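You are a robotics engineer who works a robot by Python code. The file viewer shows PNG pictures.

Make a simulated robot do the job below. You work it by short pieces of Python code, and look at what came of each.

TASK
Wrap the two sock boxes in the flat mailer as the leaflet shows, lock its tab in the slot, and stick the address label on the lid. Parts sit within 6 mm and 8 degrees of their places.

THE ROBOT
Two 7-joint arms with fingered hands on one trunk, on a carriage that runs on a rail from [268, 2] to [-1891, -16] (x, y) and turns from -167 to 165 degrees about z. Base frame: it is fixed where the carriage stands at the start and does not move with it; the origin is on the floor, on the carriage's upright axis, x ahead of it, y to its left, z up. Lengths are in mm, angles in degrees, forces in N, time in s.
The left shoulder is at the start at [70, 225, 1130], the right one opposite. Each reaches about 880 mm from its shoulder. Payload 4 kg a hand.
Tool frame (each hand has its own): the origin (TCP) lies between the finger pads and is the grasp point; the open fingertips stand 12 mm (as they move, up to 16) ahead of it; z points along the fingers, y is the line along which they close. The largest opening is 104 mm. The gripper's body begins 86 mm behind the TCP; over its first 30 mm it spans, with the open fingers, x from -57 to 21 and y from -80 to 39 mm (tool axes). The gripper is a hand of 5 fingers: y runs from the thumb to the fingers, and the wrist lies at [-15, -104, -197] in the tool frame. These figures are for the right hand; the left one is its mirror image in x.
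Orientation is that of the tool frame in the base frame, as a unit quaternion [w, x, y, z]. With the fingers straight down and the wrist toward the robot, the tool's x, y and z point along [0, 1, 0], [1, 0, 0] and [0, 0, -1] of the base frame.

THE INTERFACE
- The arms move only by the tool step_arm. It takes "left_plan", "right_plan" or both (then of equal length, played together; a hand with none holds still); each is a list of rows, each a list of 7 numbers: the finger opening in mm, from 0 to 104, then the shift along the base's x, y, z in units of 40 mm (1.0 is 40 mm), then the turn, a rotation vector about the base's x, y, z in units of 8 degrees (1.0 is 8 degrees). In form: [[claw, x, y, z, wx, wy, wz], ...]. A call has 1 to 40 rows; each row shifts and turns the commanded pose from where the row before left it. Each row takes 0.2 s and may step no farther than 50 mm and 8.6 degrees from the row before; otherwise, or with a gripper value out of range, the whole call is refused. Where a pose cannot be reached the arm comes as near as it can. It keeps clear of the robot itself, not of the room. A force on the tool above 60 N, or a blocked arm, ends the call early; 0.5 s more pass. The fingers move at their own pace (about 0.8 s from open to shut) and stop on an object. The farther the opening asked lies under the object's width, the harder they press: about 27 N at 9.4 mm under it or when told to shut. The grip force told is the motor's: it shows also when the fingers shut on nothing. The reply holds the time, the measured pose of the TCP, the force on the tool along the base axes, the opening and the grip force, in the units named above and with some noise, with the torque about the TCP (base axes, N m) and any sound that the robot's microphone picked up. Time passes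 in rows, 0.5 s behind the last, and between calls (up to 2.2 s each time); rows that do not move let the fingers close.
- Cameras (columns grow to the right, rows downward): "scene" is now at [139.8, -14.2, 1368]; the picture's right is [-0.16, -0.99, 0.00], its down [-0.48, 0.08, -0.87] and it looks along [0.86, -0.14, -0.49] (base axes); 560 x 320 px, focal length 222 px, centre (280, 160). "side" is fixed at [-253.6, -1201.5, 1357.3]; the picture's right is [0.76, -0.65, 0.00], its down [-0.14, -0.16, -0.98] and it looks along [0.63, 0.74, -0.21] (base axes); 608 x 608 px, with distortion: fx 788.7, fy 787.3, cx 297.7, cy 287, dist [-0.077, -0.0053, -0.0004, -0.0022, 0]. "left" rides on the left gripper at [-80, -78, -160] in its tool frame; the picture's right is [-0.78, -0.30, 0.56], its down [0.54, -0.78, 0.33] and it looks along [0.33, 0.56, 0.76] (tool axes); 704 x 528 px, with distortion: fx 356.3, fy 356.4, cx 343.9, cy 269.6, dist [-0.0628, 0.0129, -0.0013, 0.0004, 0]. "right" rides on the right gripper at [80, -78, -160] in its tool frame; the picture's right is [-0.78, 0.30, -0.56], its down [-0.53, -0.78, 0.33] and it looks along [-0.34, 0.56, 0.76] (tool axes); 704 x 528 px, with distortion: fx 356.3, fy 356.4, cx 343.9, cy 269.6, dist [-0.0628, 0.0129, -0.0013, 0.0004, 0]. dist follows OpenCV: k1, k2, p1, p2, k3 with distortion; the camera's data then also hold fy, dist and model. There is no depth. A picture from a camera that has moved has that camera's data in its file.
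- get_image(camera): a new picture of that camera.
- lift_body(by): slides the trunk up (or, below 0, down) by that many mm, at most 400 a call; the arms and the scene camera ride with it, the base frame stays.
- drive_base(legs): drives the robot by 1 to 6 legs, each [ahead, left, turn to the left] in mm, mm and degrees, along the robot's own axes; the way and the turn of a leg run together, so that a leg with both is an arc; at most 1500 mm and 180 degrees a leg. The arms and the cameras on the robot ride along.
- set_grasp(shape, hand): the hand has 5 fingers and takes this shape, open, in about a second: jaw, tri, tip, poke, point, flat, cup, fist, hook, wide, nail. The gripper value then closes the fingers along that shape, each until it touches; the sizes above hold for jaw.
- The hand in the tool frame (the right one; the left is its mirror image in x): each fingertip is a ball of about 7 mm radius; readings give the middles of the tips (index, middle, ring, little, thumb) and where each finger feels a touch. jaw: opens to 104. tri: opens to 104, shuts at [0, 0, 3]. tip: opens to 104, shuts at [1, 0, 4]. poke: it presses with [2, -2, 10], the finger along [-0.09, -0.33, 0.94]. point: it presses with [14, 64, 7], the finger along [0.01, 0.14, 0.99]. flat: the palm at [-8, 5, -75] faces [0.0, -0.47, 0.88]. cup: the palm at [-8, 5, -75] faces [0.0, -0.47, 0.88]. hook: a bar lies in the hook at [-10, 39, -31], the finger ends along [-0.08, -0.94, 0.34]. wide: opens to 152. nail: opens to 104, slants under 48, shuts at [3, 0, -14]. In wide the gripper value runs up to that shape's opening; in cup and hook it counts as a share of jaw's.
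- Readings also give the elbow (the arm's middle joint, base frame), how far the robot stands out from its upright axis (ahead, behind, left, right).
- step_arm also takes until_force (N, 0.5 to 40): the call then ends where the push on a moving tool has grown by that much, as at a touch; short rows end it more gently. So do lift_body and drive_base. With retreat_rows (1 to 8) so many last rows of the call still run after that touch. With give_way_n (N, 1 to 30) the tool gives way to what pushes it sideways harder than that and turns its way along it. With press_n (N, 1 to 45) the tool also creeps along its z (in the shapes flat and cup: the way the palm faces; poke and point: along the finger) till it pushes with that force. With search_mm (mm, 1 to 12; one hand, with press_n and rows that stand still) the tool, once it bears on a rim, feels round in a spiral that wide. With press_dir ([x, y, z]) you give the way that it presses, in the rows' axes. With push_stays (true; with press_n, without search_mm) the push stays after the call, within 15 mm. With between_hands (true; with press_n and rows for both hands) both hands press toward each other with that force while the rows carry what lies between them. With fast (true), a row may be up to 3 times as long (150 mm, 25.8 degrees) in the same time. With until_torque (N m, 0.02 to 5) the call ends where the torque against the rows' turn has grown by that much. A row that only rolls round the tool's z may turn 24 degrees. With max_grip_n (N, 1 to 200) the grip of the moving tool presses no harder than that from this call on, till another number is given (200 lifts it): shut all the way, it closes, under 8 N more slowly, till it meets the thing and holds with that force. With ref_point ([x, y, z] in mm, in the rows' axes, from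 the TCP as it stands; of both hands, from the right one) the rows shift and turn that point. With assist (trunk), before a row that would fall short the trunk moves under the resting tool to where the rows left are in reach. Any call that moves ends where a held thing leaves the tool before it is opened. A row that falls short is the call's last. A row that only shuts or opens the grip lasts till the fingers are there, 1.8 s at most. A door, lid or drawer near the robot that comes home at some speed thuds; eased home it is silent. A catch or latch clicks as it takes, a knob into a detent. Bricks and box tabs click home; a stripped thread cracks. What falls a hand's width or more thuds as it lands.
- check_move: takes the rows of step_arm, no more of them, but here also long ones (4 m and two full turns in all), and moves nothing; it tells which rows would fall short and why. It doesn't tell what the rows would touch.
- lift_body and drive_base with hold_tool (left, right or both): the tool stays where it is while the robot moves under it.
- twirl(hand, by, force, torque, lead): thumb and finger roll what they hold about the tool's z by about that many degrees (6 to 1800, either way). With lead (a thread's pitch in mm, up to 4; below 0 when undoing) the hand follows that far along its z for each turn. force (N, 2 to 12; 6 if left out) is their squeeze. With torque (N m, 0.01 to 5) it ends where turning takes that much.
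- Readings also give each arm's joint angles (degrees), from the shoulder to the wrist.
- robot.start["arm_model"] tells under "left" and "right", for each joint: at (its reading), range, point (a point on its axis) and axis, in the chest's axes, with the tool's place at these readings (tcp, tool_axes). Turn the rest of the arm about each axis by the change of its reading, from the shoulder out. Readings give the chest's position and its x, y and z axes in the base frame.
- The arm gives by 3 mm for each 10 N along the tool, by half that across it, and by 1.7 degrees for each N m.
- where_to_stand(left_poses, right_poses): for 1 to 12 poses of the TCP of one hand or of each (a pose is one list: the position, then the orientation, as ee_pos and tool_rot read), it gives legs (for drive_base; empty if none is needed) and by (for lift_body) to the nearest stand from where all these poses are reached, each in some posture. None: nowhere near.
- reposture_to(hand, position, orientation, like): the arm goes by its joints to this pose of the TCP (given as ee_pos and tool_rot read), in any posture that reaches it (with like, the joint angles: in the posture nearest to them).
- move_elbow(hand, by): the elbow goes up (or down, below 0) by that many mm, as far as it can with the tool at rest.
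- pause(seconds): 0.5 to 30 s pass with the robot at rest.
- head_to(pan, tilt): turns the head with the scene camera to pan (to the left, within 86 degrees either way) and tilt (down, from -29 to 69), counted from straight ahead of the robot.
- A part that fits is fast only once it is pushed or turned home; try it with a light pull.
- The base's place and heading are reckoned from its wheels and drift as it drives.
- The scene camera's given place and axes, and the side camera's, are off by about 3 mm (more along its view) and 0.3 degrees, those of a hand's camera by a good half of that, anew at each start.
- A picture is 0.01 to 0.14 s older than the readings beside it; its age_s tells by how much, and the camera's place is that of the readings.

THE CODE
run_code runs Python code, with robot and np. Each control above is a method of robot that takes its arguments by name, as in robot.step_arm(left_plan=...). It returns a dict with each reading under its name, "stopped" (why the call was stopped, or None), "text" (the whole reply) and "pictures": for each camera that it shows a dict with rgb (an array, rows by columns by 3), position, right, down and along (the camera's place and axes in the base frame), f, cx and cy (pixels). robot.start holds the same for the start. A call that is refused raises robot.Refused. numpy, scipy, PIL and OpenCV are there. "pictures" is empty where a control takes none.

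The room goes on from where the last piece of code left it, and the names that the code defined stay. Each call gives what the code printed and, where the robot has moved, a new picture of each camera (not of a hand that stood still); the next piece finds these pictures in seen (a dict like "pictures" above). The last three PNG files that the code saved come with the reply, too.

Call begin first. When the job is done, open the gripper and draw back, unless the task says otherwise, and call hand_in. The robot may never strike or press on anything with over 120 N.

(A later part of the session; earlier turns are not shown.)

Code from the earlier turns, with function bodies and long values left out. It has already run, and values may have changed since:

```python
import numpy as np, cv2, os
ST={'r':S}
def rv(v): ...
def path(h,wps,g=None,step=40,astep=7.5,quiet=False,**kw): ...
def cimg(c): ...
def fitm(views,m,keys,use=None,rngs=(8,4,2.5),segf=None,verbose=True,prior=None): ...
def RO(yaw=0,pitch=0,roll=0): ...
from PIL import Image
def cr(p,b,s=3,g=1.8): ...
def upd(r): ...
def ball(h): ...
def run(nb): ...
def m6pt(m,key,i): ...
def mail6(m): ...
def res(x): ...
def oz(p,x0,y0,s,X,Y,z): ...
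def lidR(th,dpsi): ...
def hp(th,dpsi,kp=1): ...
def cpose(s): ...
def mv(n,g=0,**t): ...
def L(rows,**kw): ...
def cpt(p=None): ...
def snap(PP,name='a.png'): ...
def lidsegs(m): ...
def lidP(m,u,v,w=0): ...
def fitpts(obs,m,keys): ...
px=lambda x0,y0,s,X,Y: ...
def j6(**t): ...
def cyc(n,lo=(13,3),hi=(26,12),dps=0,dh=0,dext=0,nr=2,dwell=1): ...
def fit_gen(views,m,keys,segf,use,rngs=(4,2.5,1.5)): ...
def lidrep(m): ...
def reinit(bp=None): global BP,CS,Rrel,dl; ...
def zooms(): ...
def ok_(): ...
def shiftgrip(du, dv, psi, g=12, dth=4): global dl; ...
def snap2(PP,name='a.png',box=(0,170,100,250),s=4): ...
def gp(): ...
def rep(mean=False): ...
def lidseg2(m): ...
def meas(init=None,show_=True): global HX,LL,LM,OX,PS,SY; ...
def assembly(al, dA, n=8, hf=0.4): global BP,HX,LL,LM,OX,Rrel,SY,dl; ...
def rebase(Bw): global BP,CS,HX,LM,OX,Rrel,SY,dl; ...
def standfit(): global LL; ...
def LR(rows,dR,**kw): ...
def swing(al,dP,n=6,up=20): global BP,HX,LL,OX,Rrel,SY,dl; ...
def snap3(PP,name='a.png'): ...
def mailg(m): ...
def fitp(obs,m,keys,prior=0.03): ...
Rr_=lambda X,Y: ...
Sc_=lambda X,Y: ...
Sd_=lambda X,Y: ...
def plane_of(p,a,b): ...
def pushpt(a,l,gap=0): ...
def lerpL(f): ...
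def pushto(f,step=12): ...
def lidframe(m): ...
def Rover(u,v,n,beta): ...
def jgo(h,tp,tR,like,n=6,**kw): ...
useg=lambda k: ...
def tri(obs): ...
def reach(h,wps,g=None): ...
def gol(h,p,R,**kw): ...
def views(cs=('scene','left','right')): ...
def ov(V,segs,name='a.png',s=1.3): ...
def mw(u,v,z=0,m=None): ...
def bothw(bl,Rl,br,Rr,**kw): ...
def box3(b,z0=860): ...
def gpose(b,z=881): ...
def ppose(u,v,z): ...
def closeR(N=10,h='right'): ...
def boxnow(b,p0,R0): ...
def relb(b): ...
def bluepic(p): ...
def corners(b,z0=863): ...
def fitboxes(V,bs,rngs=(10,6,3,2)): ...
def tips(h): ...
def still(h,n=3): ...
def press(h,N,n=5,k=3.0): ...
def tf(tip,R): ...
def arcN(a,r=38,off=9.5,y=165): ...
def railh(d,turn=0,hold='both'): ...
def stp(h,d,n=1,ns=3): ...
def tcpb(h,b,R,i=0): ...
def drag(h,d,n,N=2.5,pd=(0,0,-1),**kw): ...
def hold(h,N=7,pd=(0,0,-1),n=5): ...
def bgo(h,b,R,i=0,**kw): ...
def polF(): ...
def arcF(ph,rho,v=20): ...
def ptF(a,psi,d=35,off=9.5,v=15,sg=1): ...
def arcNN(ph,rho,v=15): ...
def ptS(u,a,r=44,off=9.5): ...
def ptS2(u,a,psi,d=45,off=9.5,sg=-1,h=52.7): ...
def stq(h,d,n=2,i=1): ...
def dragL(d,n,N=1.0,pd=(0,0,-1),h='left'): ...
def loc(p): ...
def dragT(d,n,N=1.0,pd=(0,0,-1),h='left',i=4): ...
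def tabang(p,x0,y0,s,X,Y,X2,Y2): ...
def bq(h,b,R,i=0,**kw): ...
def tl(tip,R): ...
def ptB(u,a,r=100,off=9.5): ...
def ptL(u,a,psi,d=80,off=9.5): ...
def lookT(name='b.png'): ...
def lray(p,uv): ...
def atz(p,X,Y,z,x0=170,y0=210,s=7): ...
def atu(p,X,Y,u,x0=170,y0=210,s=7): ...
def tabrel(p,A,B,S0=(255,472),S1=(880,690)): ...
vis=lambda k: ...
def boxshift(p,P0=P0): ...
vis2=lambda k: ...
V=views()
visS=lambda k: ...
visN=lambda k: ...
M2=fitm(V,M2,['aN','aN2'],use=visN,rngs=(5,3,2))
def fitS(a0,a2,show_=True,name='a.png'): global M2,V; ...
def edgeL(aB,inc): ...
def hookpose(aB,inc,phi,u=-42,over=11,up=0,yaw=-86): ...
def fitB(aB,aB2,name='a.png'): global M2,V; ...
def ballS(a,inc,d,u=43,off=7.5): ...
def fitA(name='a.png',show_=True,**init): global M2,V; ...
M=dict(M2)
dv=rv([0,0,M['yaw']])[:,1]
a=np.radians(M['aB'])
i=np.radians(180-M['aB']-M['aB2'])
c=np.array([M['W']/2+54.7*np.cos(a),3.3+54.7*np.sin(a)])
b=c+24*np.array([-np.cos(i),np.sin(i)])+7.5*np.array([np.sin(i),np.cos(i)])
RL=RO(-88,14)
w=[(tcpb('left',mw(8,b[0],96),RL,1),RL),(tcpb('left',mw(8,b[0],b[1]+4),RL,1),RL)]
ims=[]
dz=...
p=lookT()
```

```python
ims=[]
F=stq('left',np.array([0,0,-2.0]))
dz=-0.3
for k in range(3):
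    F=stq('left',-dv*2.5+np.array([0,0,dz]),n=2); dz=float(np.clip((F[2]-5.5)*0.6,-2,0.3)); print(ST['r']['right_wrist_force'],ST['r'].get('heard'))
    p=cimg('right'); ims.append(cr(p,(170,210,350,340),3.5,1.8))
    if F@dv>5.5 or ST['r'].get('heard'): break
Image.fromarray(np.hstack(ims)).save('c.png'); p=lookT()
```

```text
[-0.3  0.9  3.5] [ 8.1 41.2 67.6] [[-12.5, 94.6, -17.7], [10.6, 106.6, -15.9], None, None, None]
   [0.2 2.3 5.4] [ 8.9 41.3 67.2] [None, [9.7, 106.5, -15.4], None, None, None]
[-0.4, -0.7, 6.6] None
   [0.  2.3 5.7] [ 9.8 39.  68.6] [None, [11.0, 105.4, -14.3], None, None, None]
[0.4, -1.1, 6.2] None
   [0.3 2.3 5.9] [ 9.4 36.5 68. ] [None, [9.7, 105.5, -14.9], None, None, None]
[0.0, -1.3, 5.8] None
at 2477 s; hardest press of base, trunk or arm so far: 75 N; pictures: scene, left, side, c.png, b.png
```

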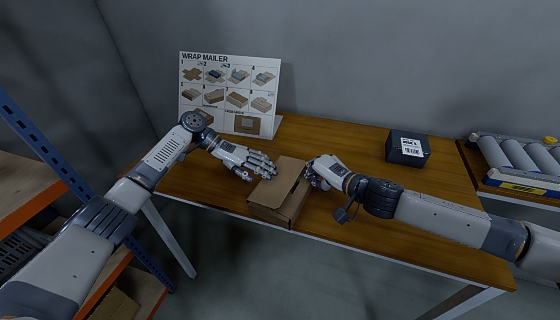

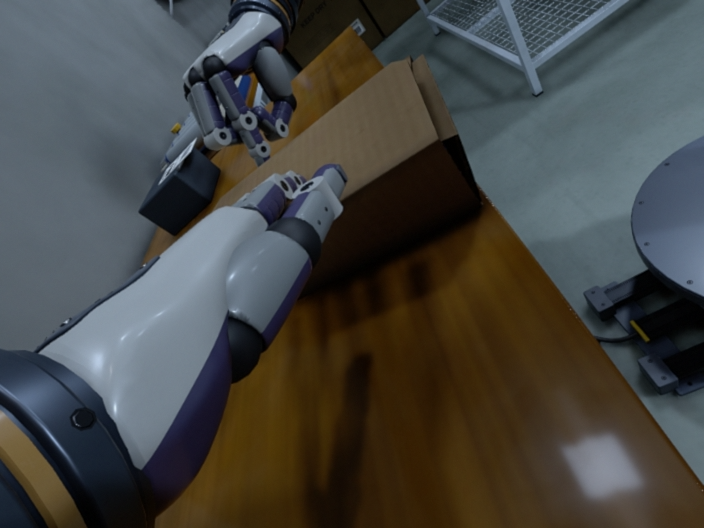

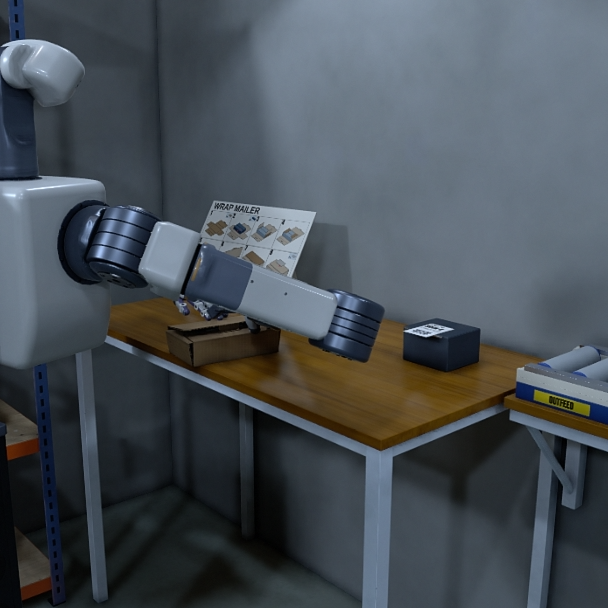

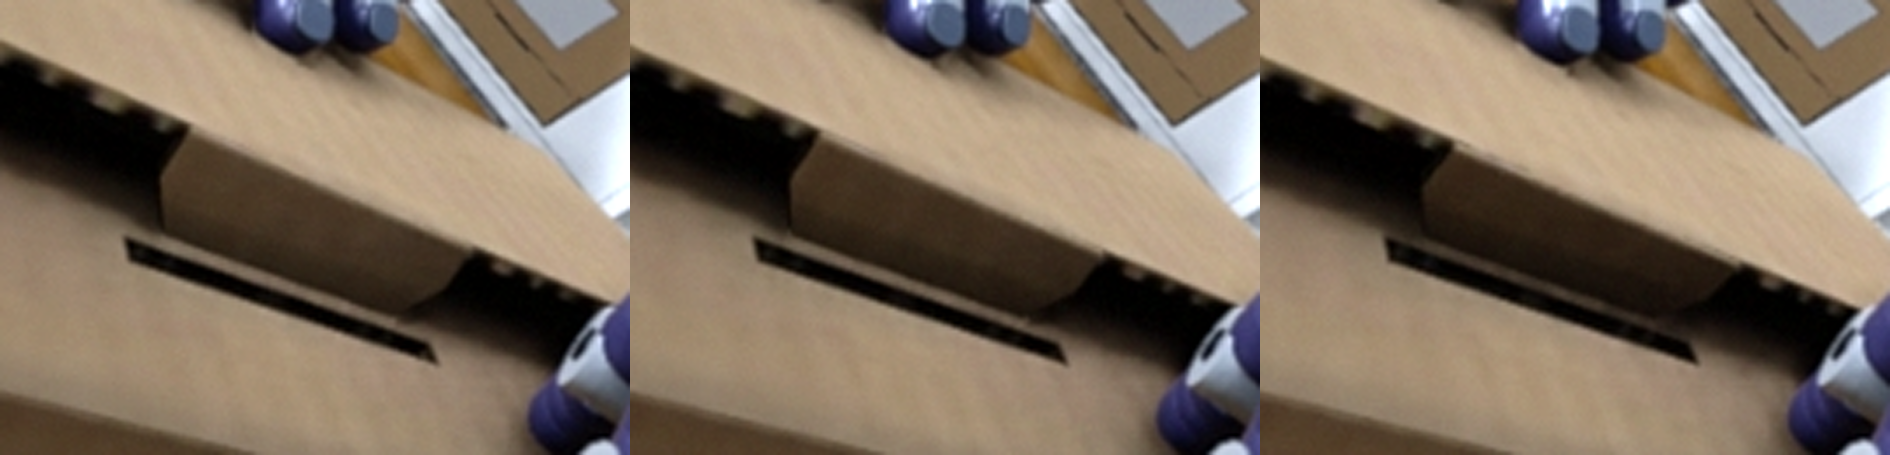

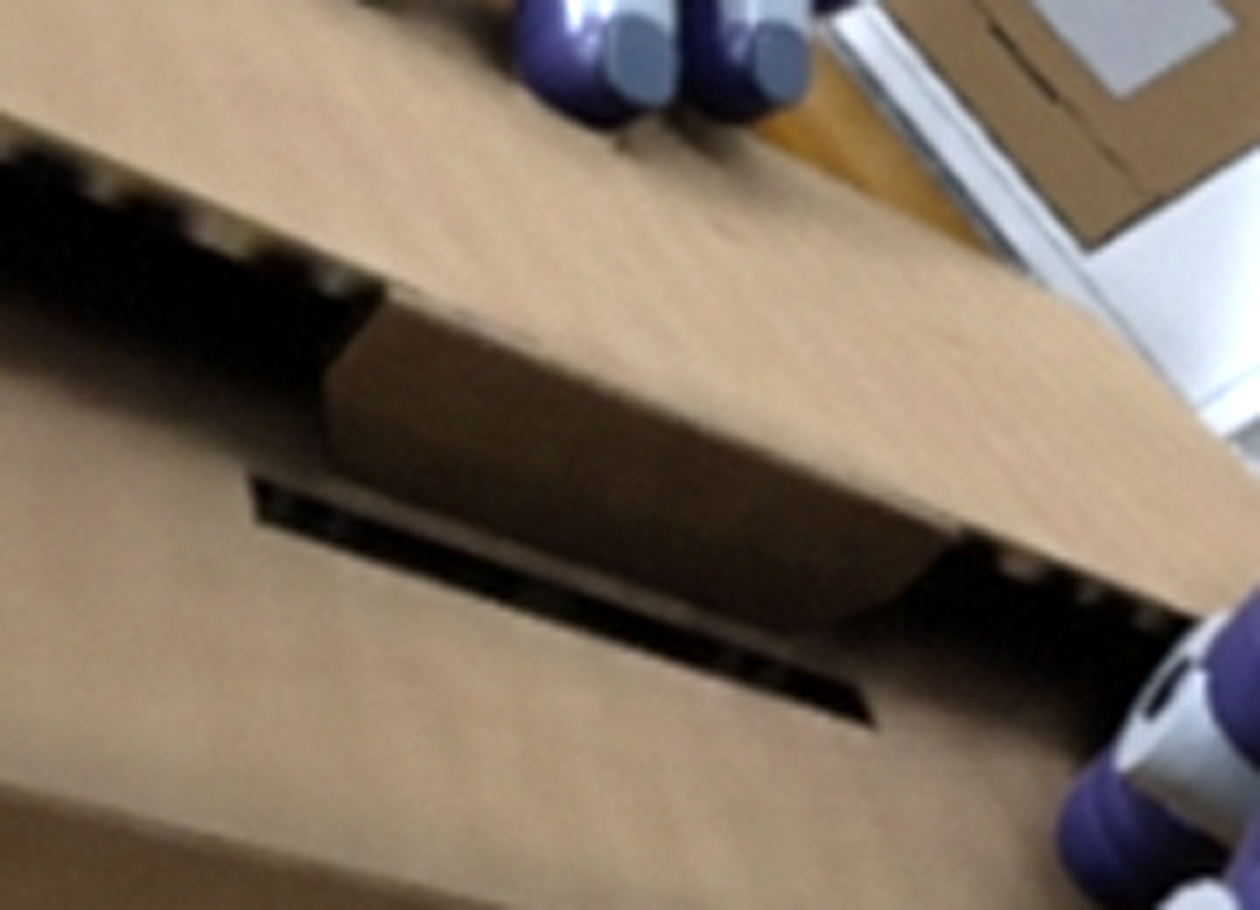

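```python
F=stq('left',np.array([0,0,3])+dv*4,n=3)
F=stq('left',np.array([0,0,6])+dv*10,n=4)
F=stq('left',np.array([0,0,12])+dv*14,n=4)
fitA(aB=73,aB2=90,show_=False)
M2=fitm(V,M2,['aT'],use=lambda k:k in('Te','Tsn','Tsf'),rngs=(5,3,2))
M=dict(M2); U=rv([0,0,M['yaw']])[:,0]; dv=rv([0,0,M['yaw']])[:,1]
a=np.radians(M['aB']);i=np.radians(180-M['aB']-M['aB2'])
c=np.array([M['W']/2+54.7*np.cos(a),3.3+54.7*np.sin(a)]); b=c+2*np.array([-np.cos(i),np.sin(i)])+7.5*np.array([np.sin(i),np.cos(i)]); print(c,b)
RL=RO(-88,8)
w=[(tcpb('left',mw(8,b[0],80),RL,1),RL),(tcpb('left',mw(8,b[0],b[1]+3),RL,1),RL)]
if reach('left',w): path('left',w,step=10,quiet=True)
print([loc(t) for t in tips('left')],ST['r']['left_joint angles'])
for k in range(7):
    F=stq('left',np.array([0,0,-2.2])-dv*0.8)
    if F[2]>3.5: break
p=lookT(); print(still('right'),loc(ball('right')))
```

```text
[0.4 0.8 4.5] [ 8.9 40.5 67.3] [None, [10.1, 104.8, -14.6], None, None, None]
   [0.2 0.2 0.6] [ 7.3 49.3 70.8] [None, [10.4, 105.4, -12.5], None, None, None]
   [-0.5 -0.  -0.4] [ 8.9 63.9 79.9] [None, [10.4, 105.4, -12.5], None, None, None]
{'x': 700.5, 'y': 166.4, 'yaw': -8.4, 'aS': 88.8, 'aS2': 89.8, 'aB': 71.5, 'aB2': 89.6} n 399 med 0.44
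{'aT': 95.7} n 24 med 0.25
[81.1 55.2] [81.6 62.9]
[array([-18.6,  88.3,  73.3]), array([ 6.2, 84.3, 66.2]), array([25.7, 96. , 71.7]), array([ 43.7, 124. ,  82. ]), array([-53.6, 126.3,  88.7])] [61.8, 27.0, -44.2, 52.3, 96.2, -95.9, -85.4]
   [ 0.1 -0.1  0.1] [ 6.6 83.1 64.3] [None, [10.4, 105.4, -12.5], None, None, None]
   [-0.1  0.2  0.3] [ 8.3 80.6 64.8] [None, [10.3, 105.9, -10.7], None, None, None]
   [-0.4 -0.   0.2] [ 8.8 78.  64. ] [None, [9.8, 108.2, -14.2], None, None, None]
   [0.3 1.1 2.2] [ 7.9 77.3 62.1] [None, [11.5, 108.0, -14.8], None, None, None]
   [0.2 1.2 4.8] [ 6.6 78.3 62.7] [None, [10.0, 106.8, -14.9], None, None, None]
[ 0.1 -0.3  5.9] [ 44.3 -45.2  59.1]
at 2494 s; hardest press of base, trunk or arm so far: 75 N; pictures: scene, left, side, b.png
```

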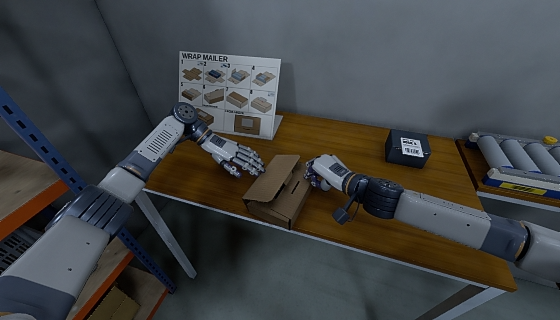

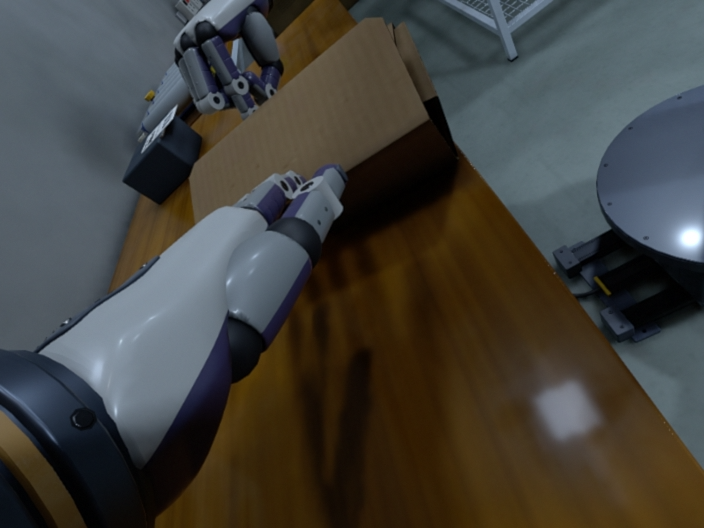

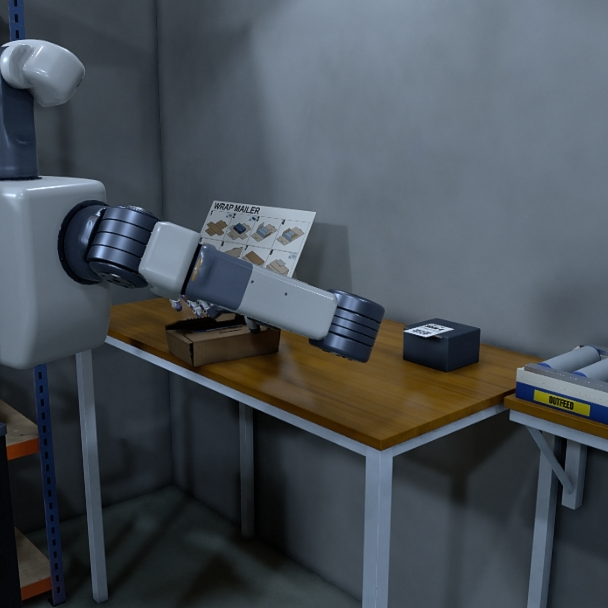

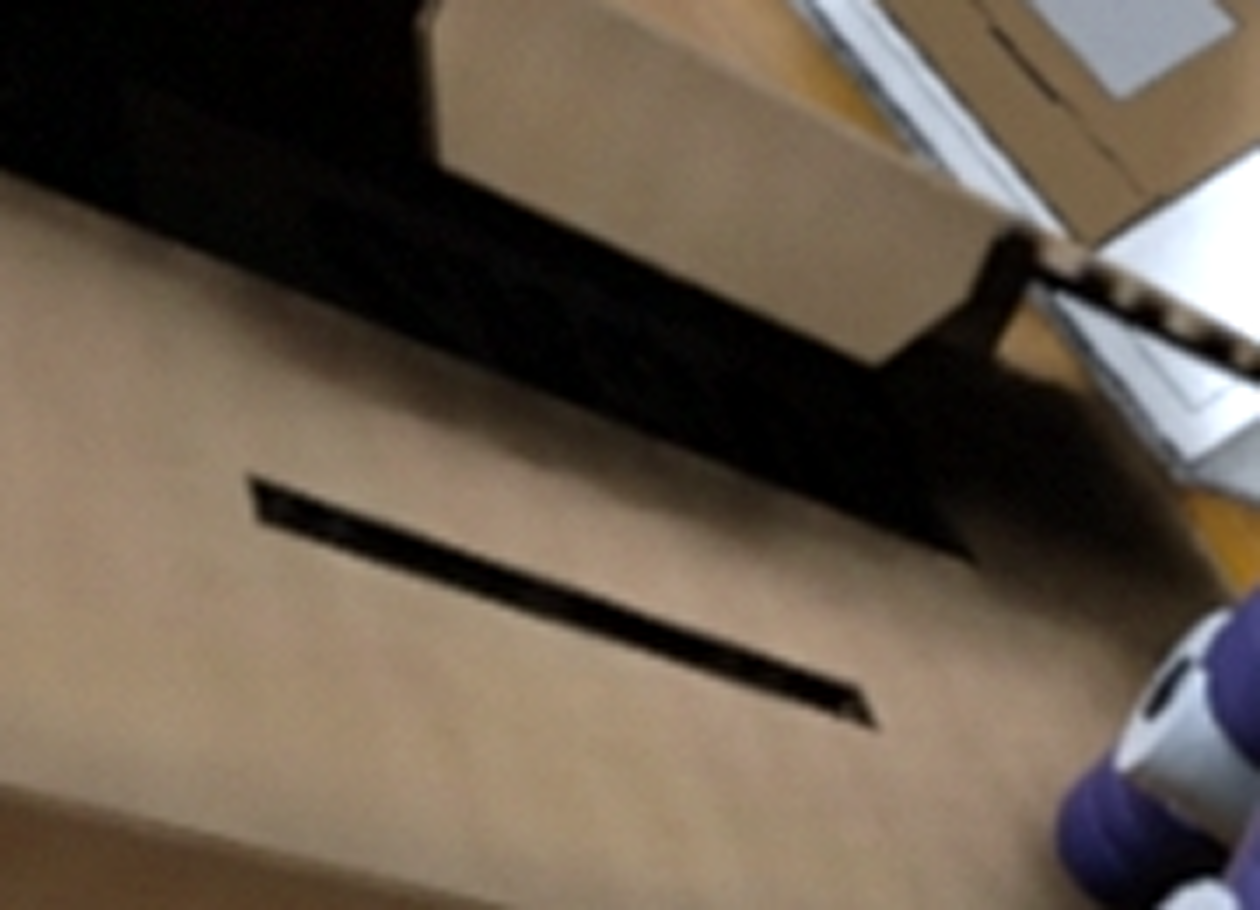

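```python
ST['r'].pop('heard',None)
ims=[];dz=0.0
for k in range(5):
    F=stq('left',-dv*3.3+np.array([0,0,dz]),n=2); dz=float(np.clip((F[2]-7)*0.5+0.4,-1.2,1)); print(ST['r']['right_wrist_force'],ST['r'].get('heard'))
    if k>0: p=cimg('right'); ims.append(cr(p,(170,210,350,340),2.6,1.8))
    if F@dv>5.5 or ST['r'].get('heard'): break
Image.fromarray(np.hstack(ims)).save('c.png'); p=lookT()
```

```text
[0.2 1.4 4.9] [ 8.3 74.6 62.1] [None, [10.4, 107.1, -15.4], None, None, None]
[0.3, 0.3, 6.2] None
   [0.2 1.6 5.8] [ 7.1 71.4 64.3] [None, [9.5, 107.1, -14.7], None, None, None]
[-0.2, -0.7, 6.8] None
   [0.3 1.3 6.5] [ 7.5 68.8 64.8] [None, [10.8, 106.3, -14.3], None, None, None]
[0.4, -0.3, 5.8] None
   [0.8 1.2 6. ] [ 8.1 64.3 64.4] [None, [9.2, 106.2, -15.0], None, None, None]
[-0.7, -0.6, 6.5] None
   [0.5 2.7 6.9] [ 7.6 63.6 64.4] [None, [11.3, 105.4, -15.1], None, None, None]
[-0.2, -0.6, 6.2] None
at 2503 s; hardest press of base, trunk or arm so far: 75 N; pictures: scene, left, side, c.png, b.png
```

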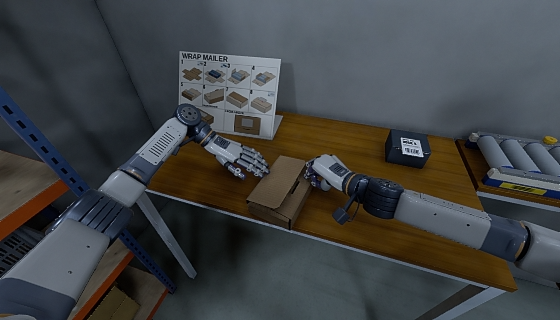

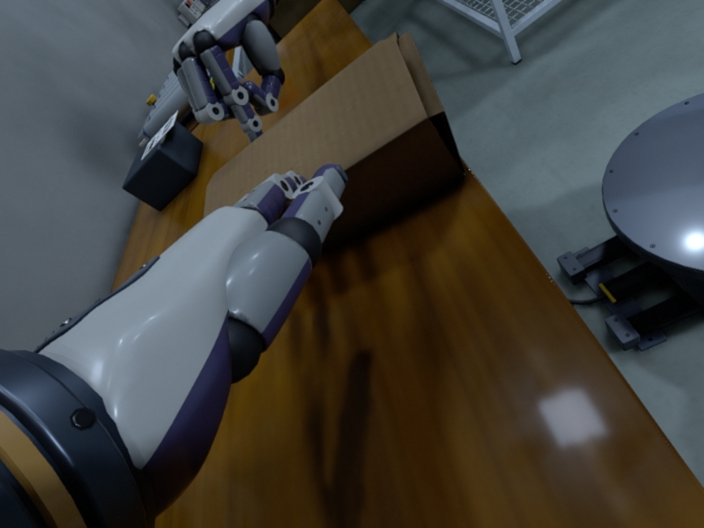

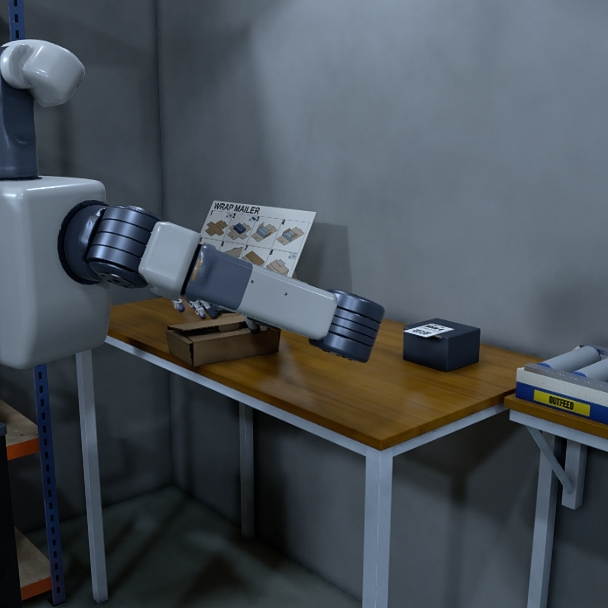

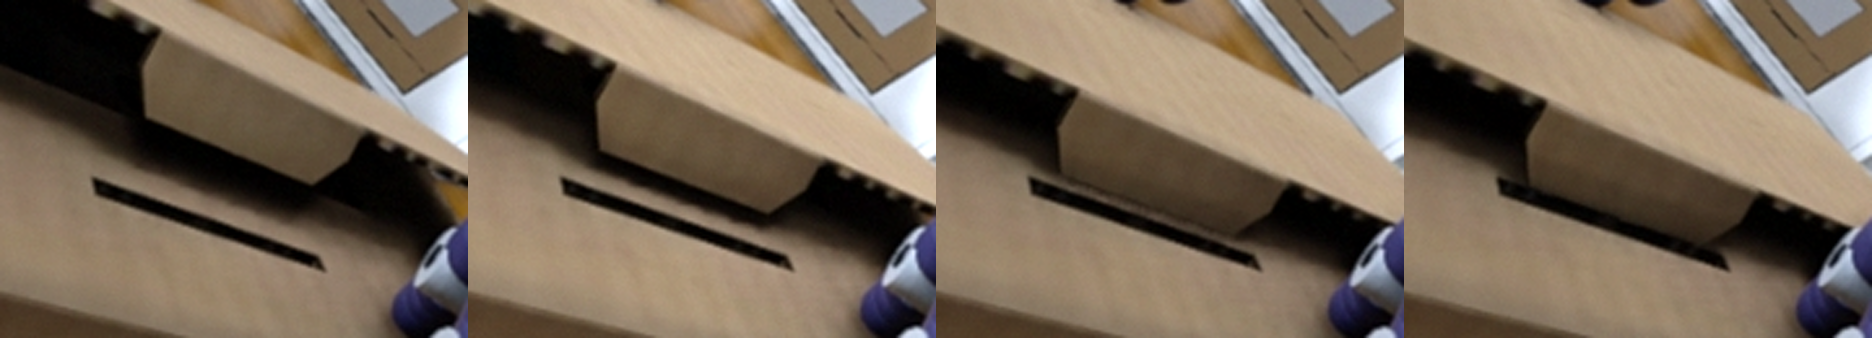

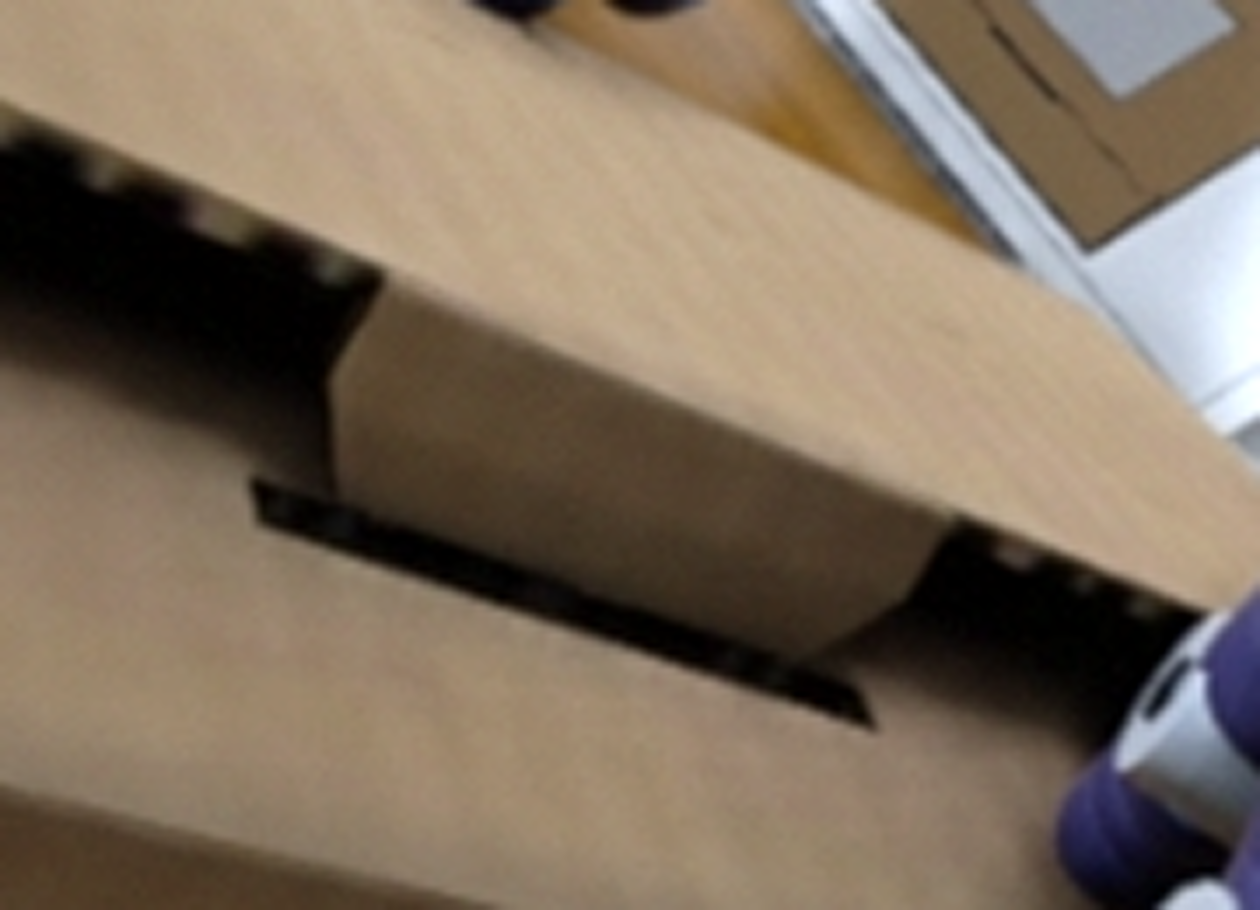

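```python
ims=[];dz=0.0
for k in range(3):
    F=stq('left',-dv*2.5+np.array([0,0,dz]),n=2); dz=float(np.clip((F[2]-7)*0.5,-1.2,0.5)); print(ST['r']['right_wrist_force'],ST['r'].get('heard'))
    p=cimg('right'); ims.append(cr(p,(170,210,350,340),3.5,1.8))
    if F@dv>5.5 or ST['r'].get('heard'): break
Image.fromarray(np.hstack(ims)).save('c.png'); p=lookT()
```

```text
[0.7 2.7 7.5] [ 7.6 60.  63.4] [None, [9.9, 106.3, -15.2], None, None, None]
[0.5, -1.6, 5.9] None
  !! heard: click
   [0.2 1.2 6.8] [ 8.4 56.7 63.2] [None, [11.0, 106.1, -14.9], None, None, None]
[-0.6, -1.5, 5.7] click
at 2506 s; hardest press of base, trunk or arm so far: 75 N; pictures: scene, left, side, c.png, b.png
```

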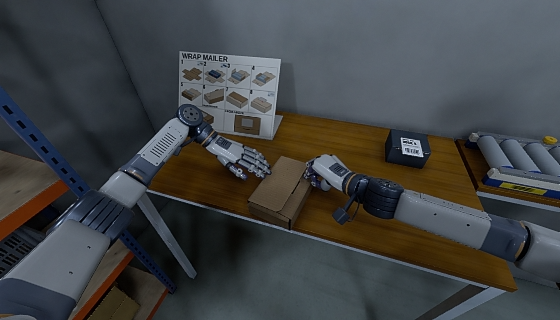

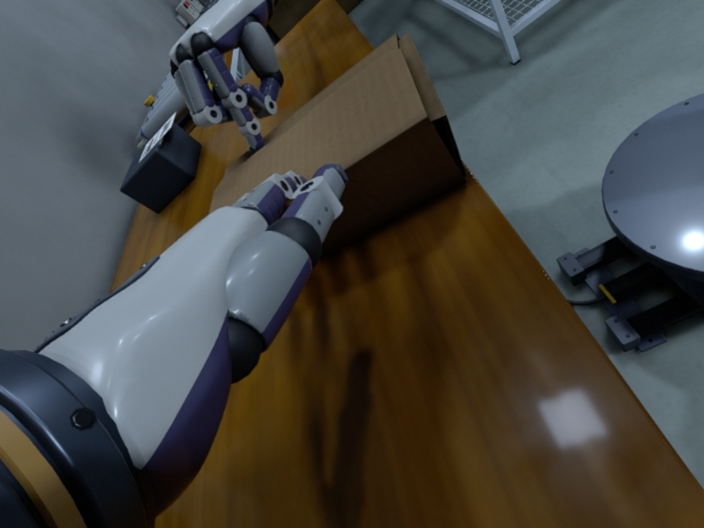

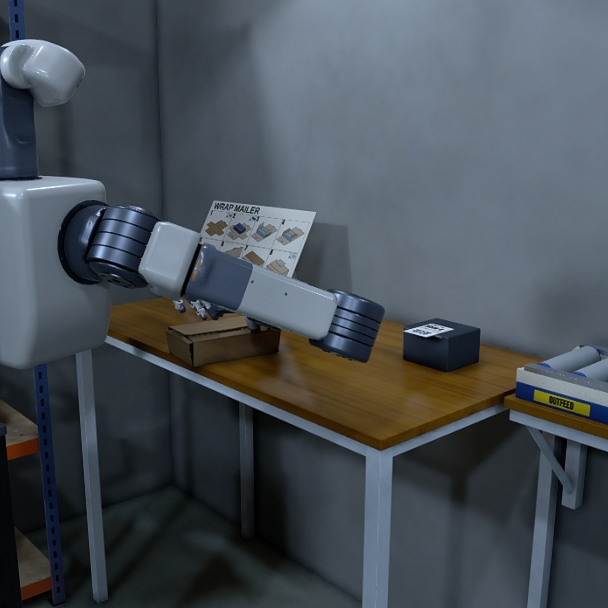

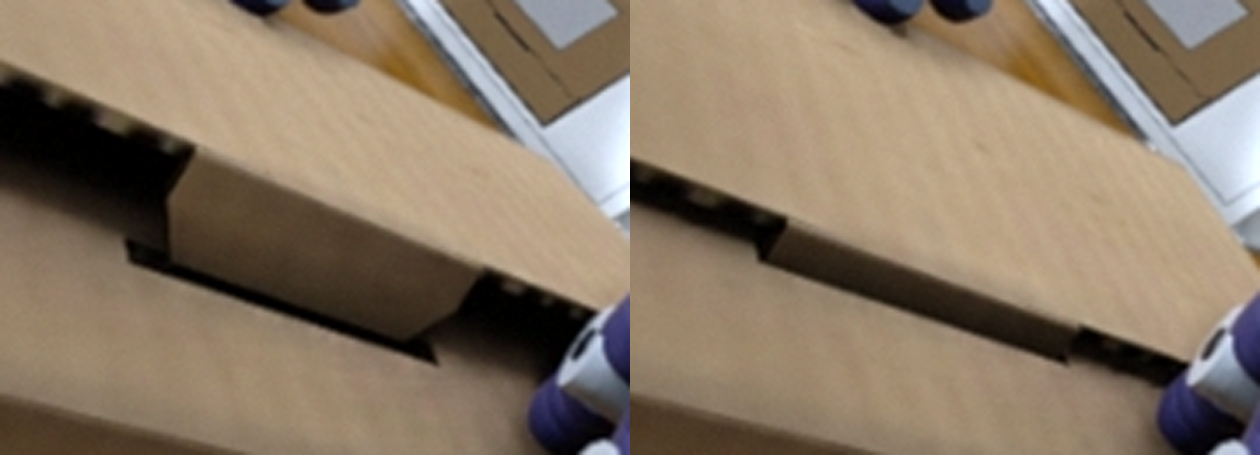

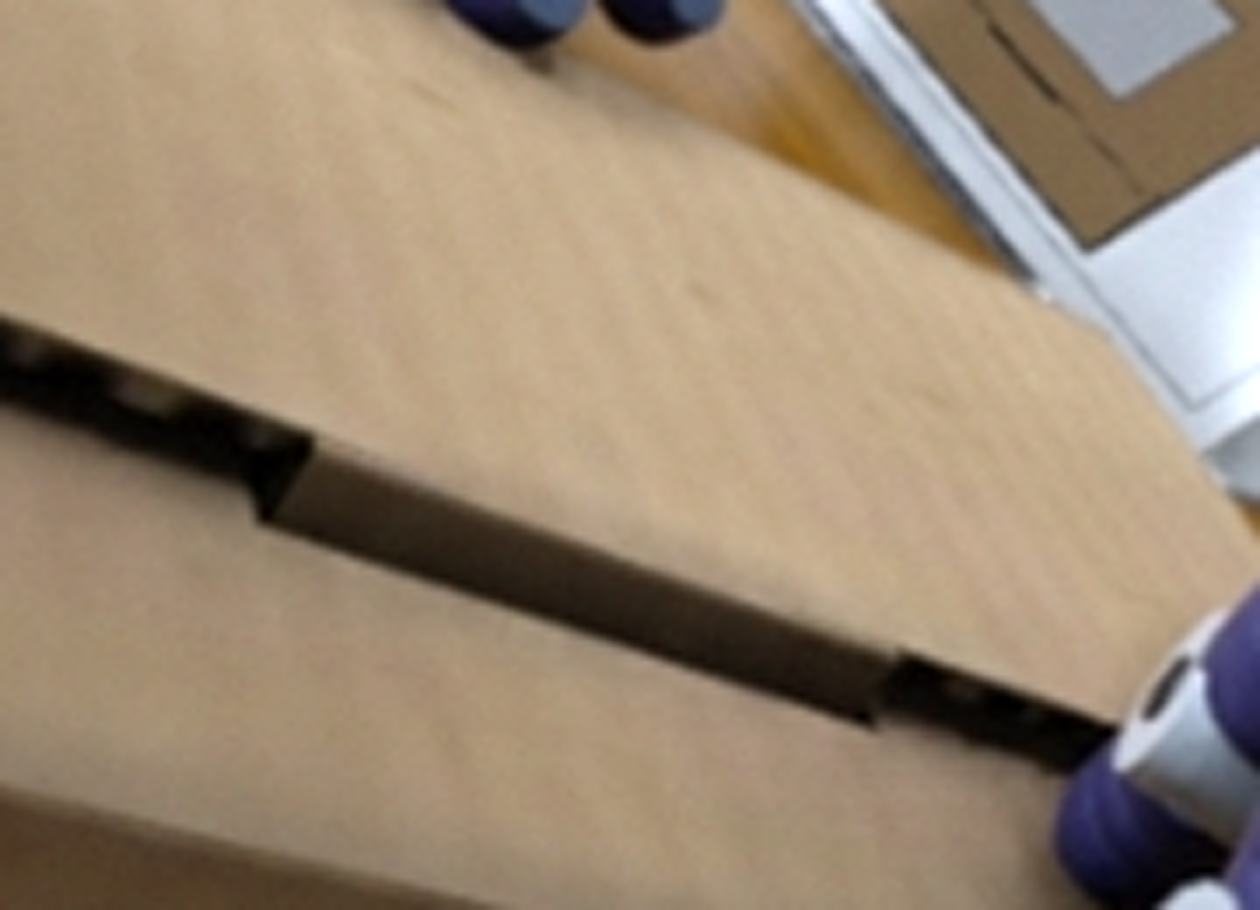

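```python
ST['r'].pop('heard',None)
ims=[]
F=stq('left',np.array([0,0,2.5])-dv*3,n=2); dz=float(np.clip((F[2]-3.2)*0.7,-1.5,2))
for k in range(6):
    F=stq('left',-dv*10+np.array([0,0,dz]),n=3); dz=float(np.clip((F[2]-3.2)*0.7,-1.5,2)); print(ST['r']['right_wrist_force'],ST['r'].get('heard'))
    if k in(1,5): p=cimg('right'); ims.append(cr(p,(170,210,350,340),3.5,1.8))
    if F@dv>4.5: break
for k in range(3):
    F=stq('left',(0,0,-2))
    if F[2]>6.5: break
p=cimg('right'); ims.append(cr(p,(170,210,350,340),3.5,1.8))
Image.fromarray(np.hstack(ims)).save('c.png'); print(ST['r'].get('heard'))
```

```text
[0.8 0.9 5.7] [ 7.5 56.7 64.2] [None, [10.8, 104.6, -13.4], None, None, None]
   [0.5 1.9 3.3] [ 7.2 44.1 63.9] [None, [10.1, 104.4, -13.7], None, None, None]
[0.4, -0.8, 6.2] None
   [ 0.6 -0.1  2.9] [ 8.4 36.2 65.6] [None, [10.0, 105.1, -15.4], None, None, None]
[-0.4, -0.7, 6.2] None
   [0.4 1.1 3.2] [ 5.8 25.7 62.7] [None, [11.9, 105.4, -13.0], None, None, None]
[-0.4, -0.9, 6.3] None
   [0.2 0.9 4.2] [ 6.8 14.4 62.2] [None, [11.1, 104.8, -12.9], None, None, None]
[-0.3, -2.1, 6.5] None
   [ 0.  -1.   2.7] [ 8.8  3.2 64.8] [None, [11.6, 106.7, -15.6], None, None, None]
[-0.4, -1.0, 6.9] None
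   [0.4 1.8 3.3] [ 7.9 -4.  62.9] [None, [10.7, 105.5, -14.6], None, None, None]
[-0.3, -0.5, 6.3] None
   [0.5 1.7 3.4] [ 8.1 -4.9 63.8] [None, [10.7, 106.3, -14.3], None, None, None]
   [0.7 1.6 4.9] [ 7.5 -6.8 62.2] [None, [10.9, 105.8, -15.5], None, None, None]
   [0.4 1.9 6.6] [ 7.3 -5.3 63.7] [None, [11.4, 106.3, -14.7], None, None, None]
None
at 2524 s; hardest press of base, trunk or arm so far: 75 N; pictures: scene, left, side, c.png
```

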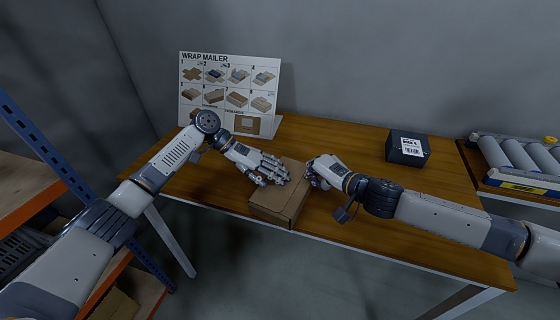

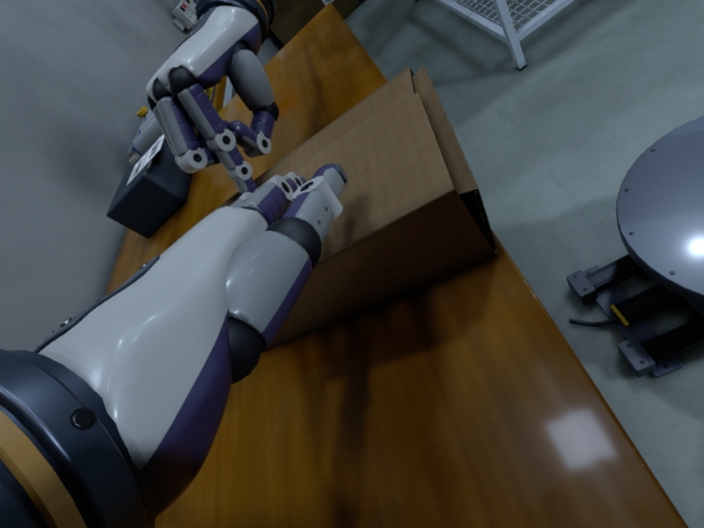

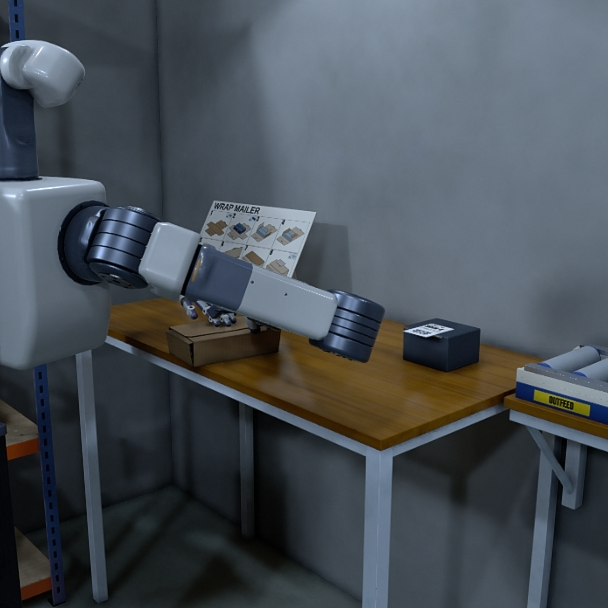

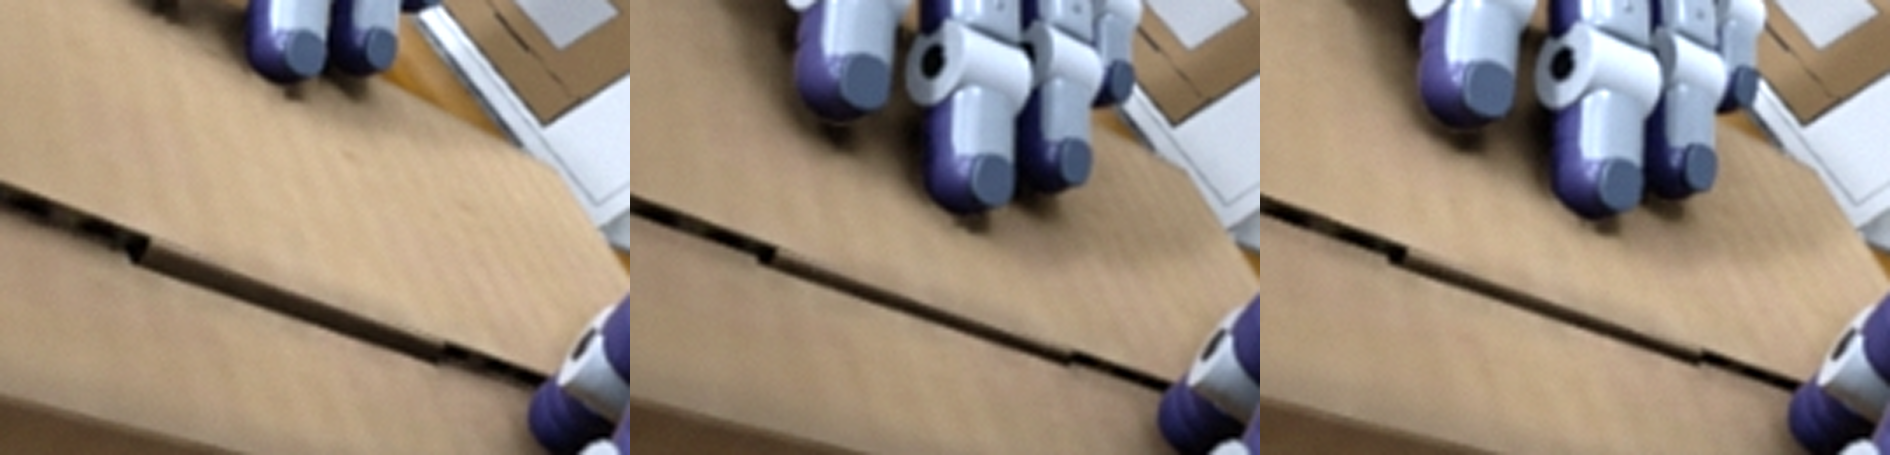

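```python
ims=[]
for k in range(3): F=stq('right',np.array([0,0,3.0])-dv*0.7,i=0)
F=stq('right',np.array([0,0,5.0]),i=0)
p=cimg('right'); ims.append(cr(p,(170,230,350,360),2.6,1.8))
for k in range(4): F=stq('left',np.array([0,0,3.5])+dv*0.5)
F=stq('left',np.array([0,0,12])+dv*0.5)
p=cimg('right'); ims.append(cr(p,(170,230,350,360),2.6,1.8))
for k in range(2):
    upd(robot.pause(seconds=20)); p=cimg('right'); ims.append(cr(p,(170,230,350,360),2.6,1.8))
Image.fromarray(np.hstack(ims)).save('c.png'); print(ST['r'].get('heard'))
fitA(aB=89,aB2=88,aS=88,aS2=90)
```

```text
[0.5 0.1 3. ] [ 44.2 -46.2  59.5] [[2.0, -0.1, 8.3], None, None, None, None]
   [ 0.2 -0.1  0.5] [ 43.4 -51.9  62.2] [[1.6, -3.9, 8.5], None, None, None, None]
   [-0.2 -0.  -0.3] [ 42.7 -50.5  63.5] [[1.6, -3.9, 8.5], None, None, None, None]
   [ 0.3 -0.1  0.1] [ 42.1 -49.5  69.9] [[1.6, -3.9, 8.5], None, None, None, None]
   [ 0.3 -1.6  5.3] [ 8.  -6.  63.2] [None, [10.8, 104.6, -13.8], None, None, None]
   [-0.3 -1.3  3.4] [ 8.1 -5.8 62.5] [None, [11.4, 105.5, -14.3], None, None, None]
   [-0.1 -0.1  2.1] [ 6.2 -3.2 64.5] [None, [11.8, 105.1, -13.0], None, None, None]
   [ 0.1 -0.1  0.1] [ 8.8 -3.2 68.4] [None, [11.8, 105.1, -13.0], None, None, None]
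   [ 0.3  0.2 -0.3] [ 8.1 -3.8 82.8] [None, [11.8, 105.1, -13.0], None, None, None]
None
{'x': 701.0, 'y': 166.0, 'yaw': -8.7, 'aS': 87.0, 'aS2': 88.3, 'aB': 89.8, 'aB2': 88.4} n 389 med 0.46
at 2581 s; hardest press of base, trunk or arm so far: 75 N; pictures: scene, right, left, side, c.png, a.png
```

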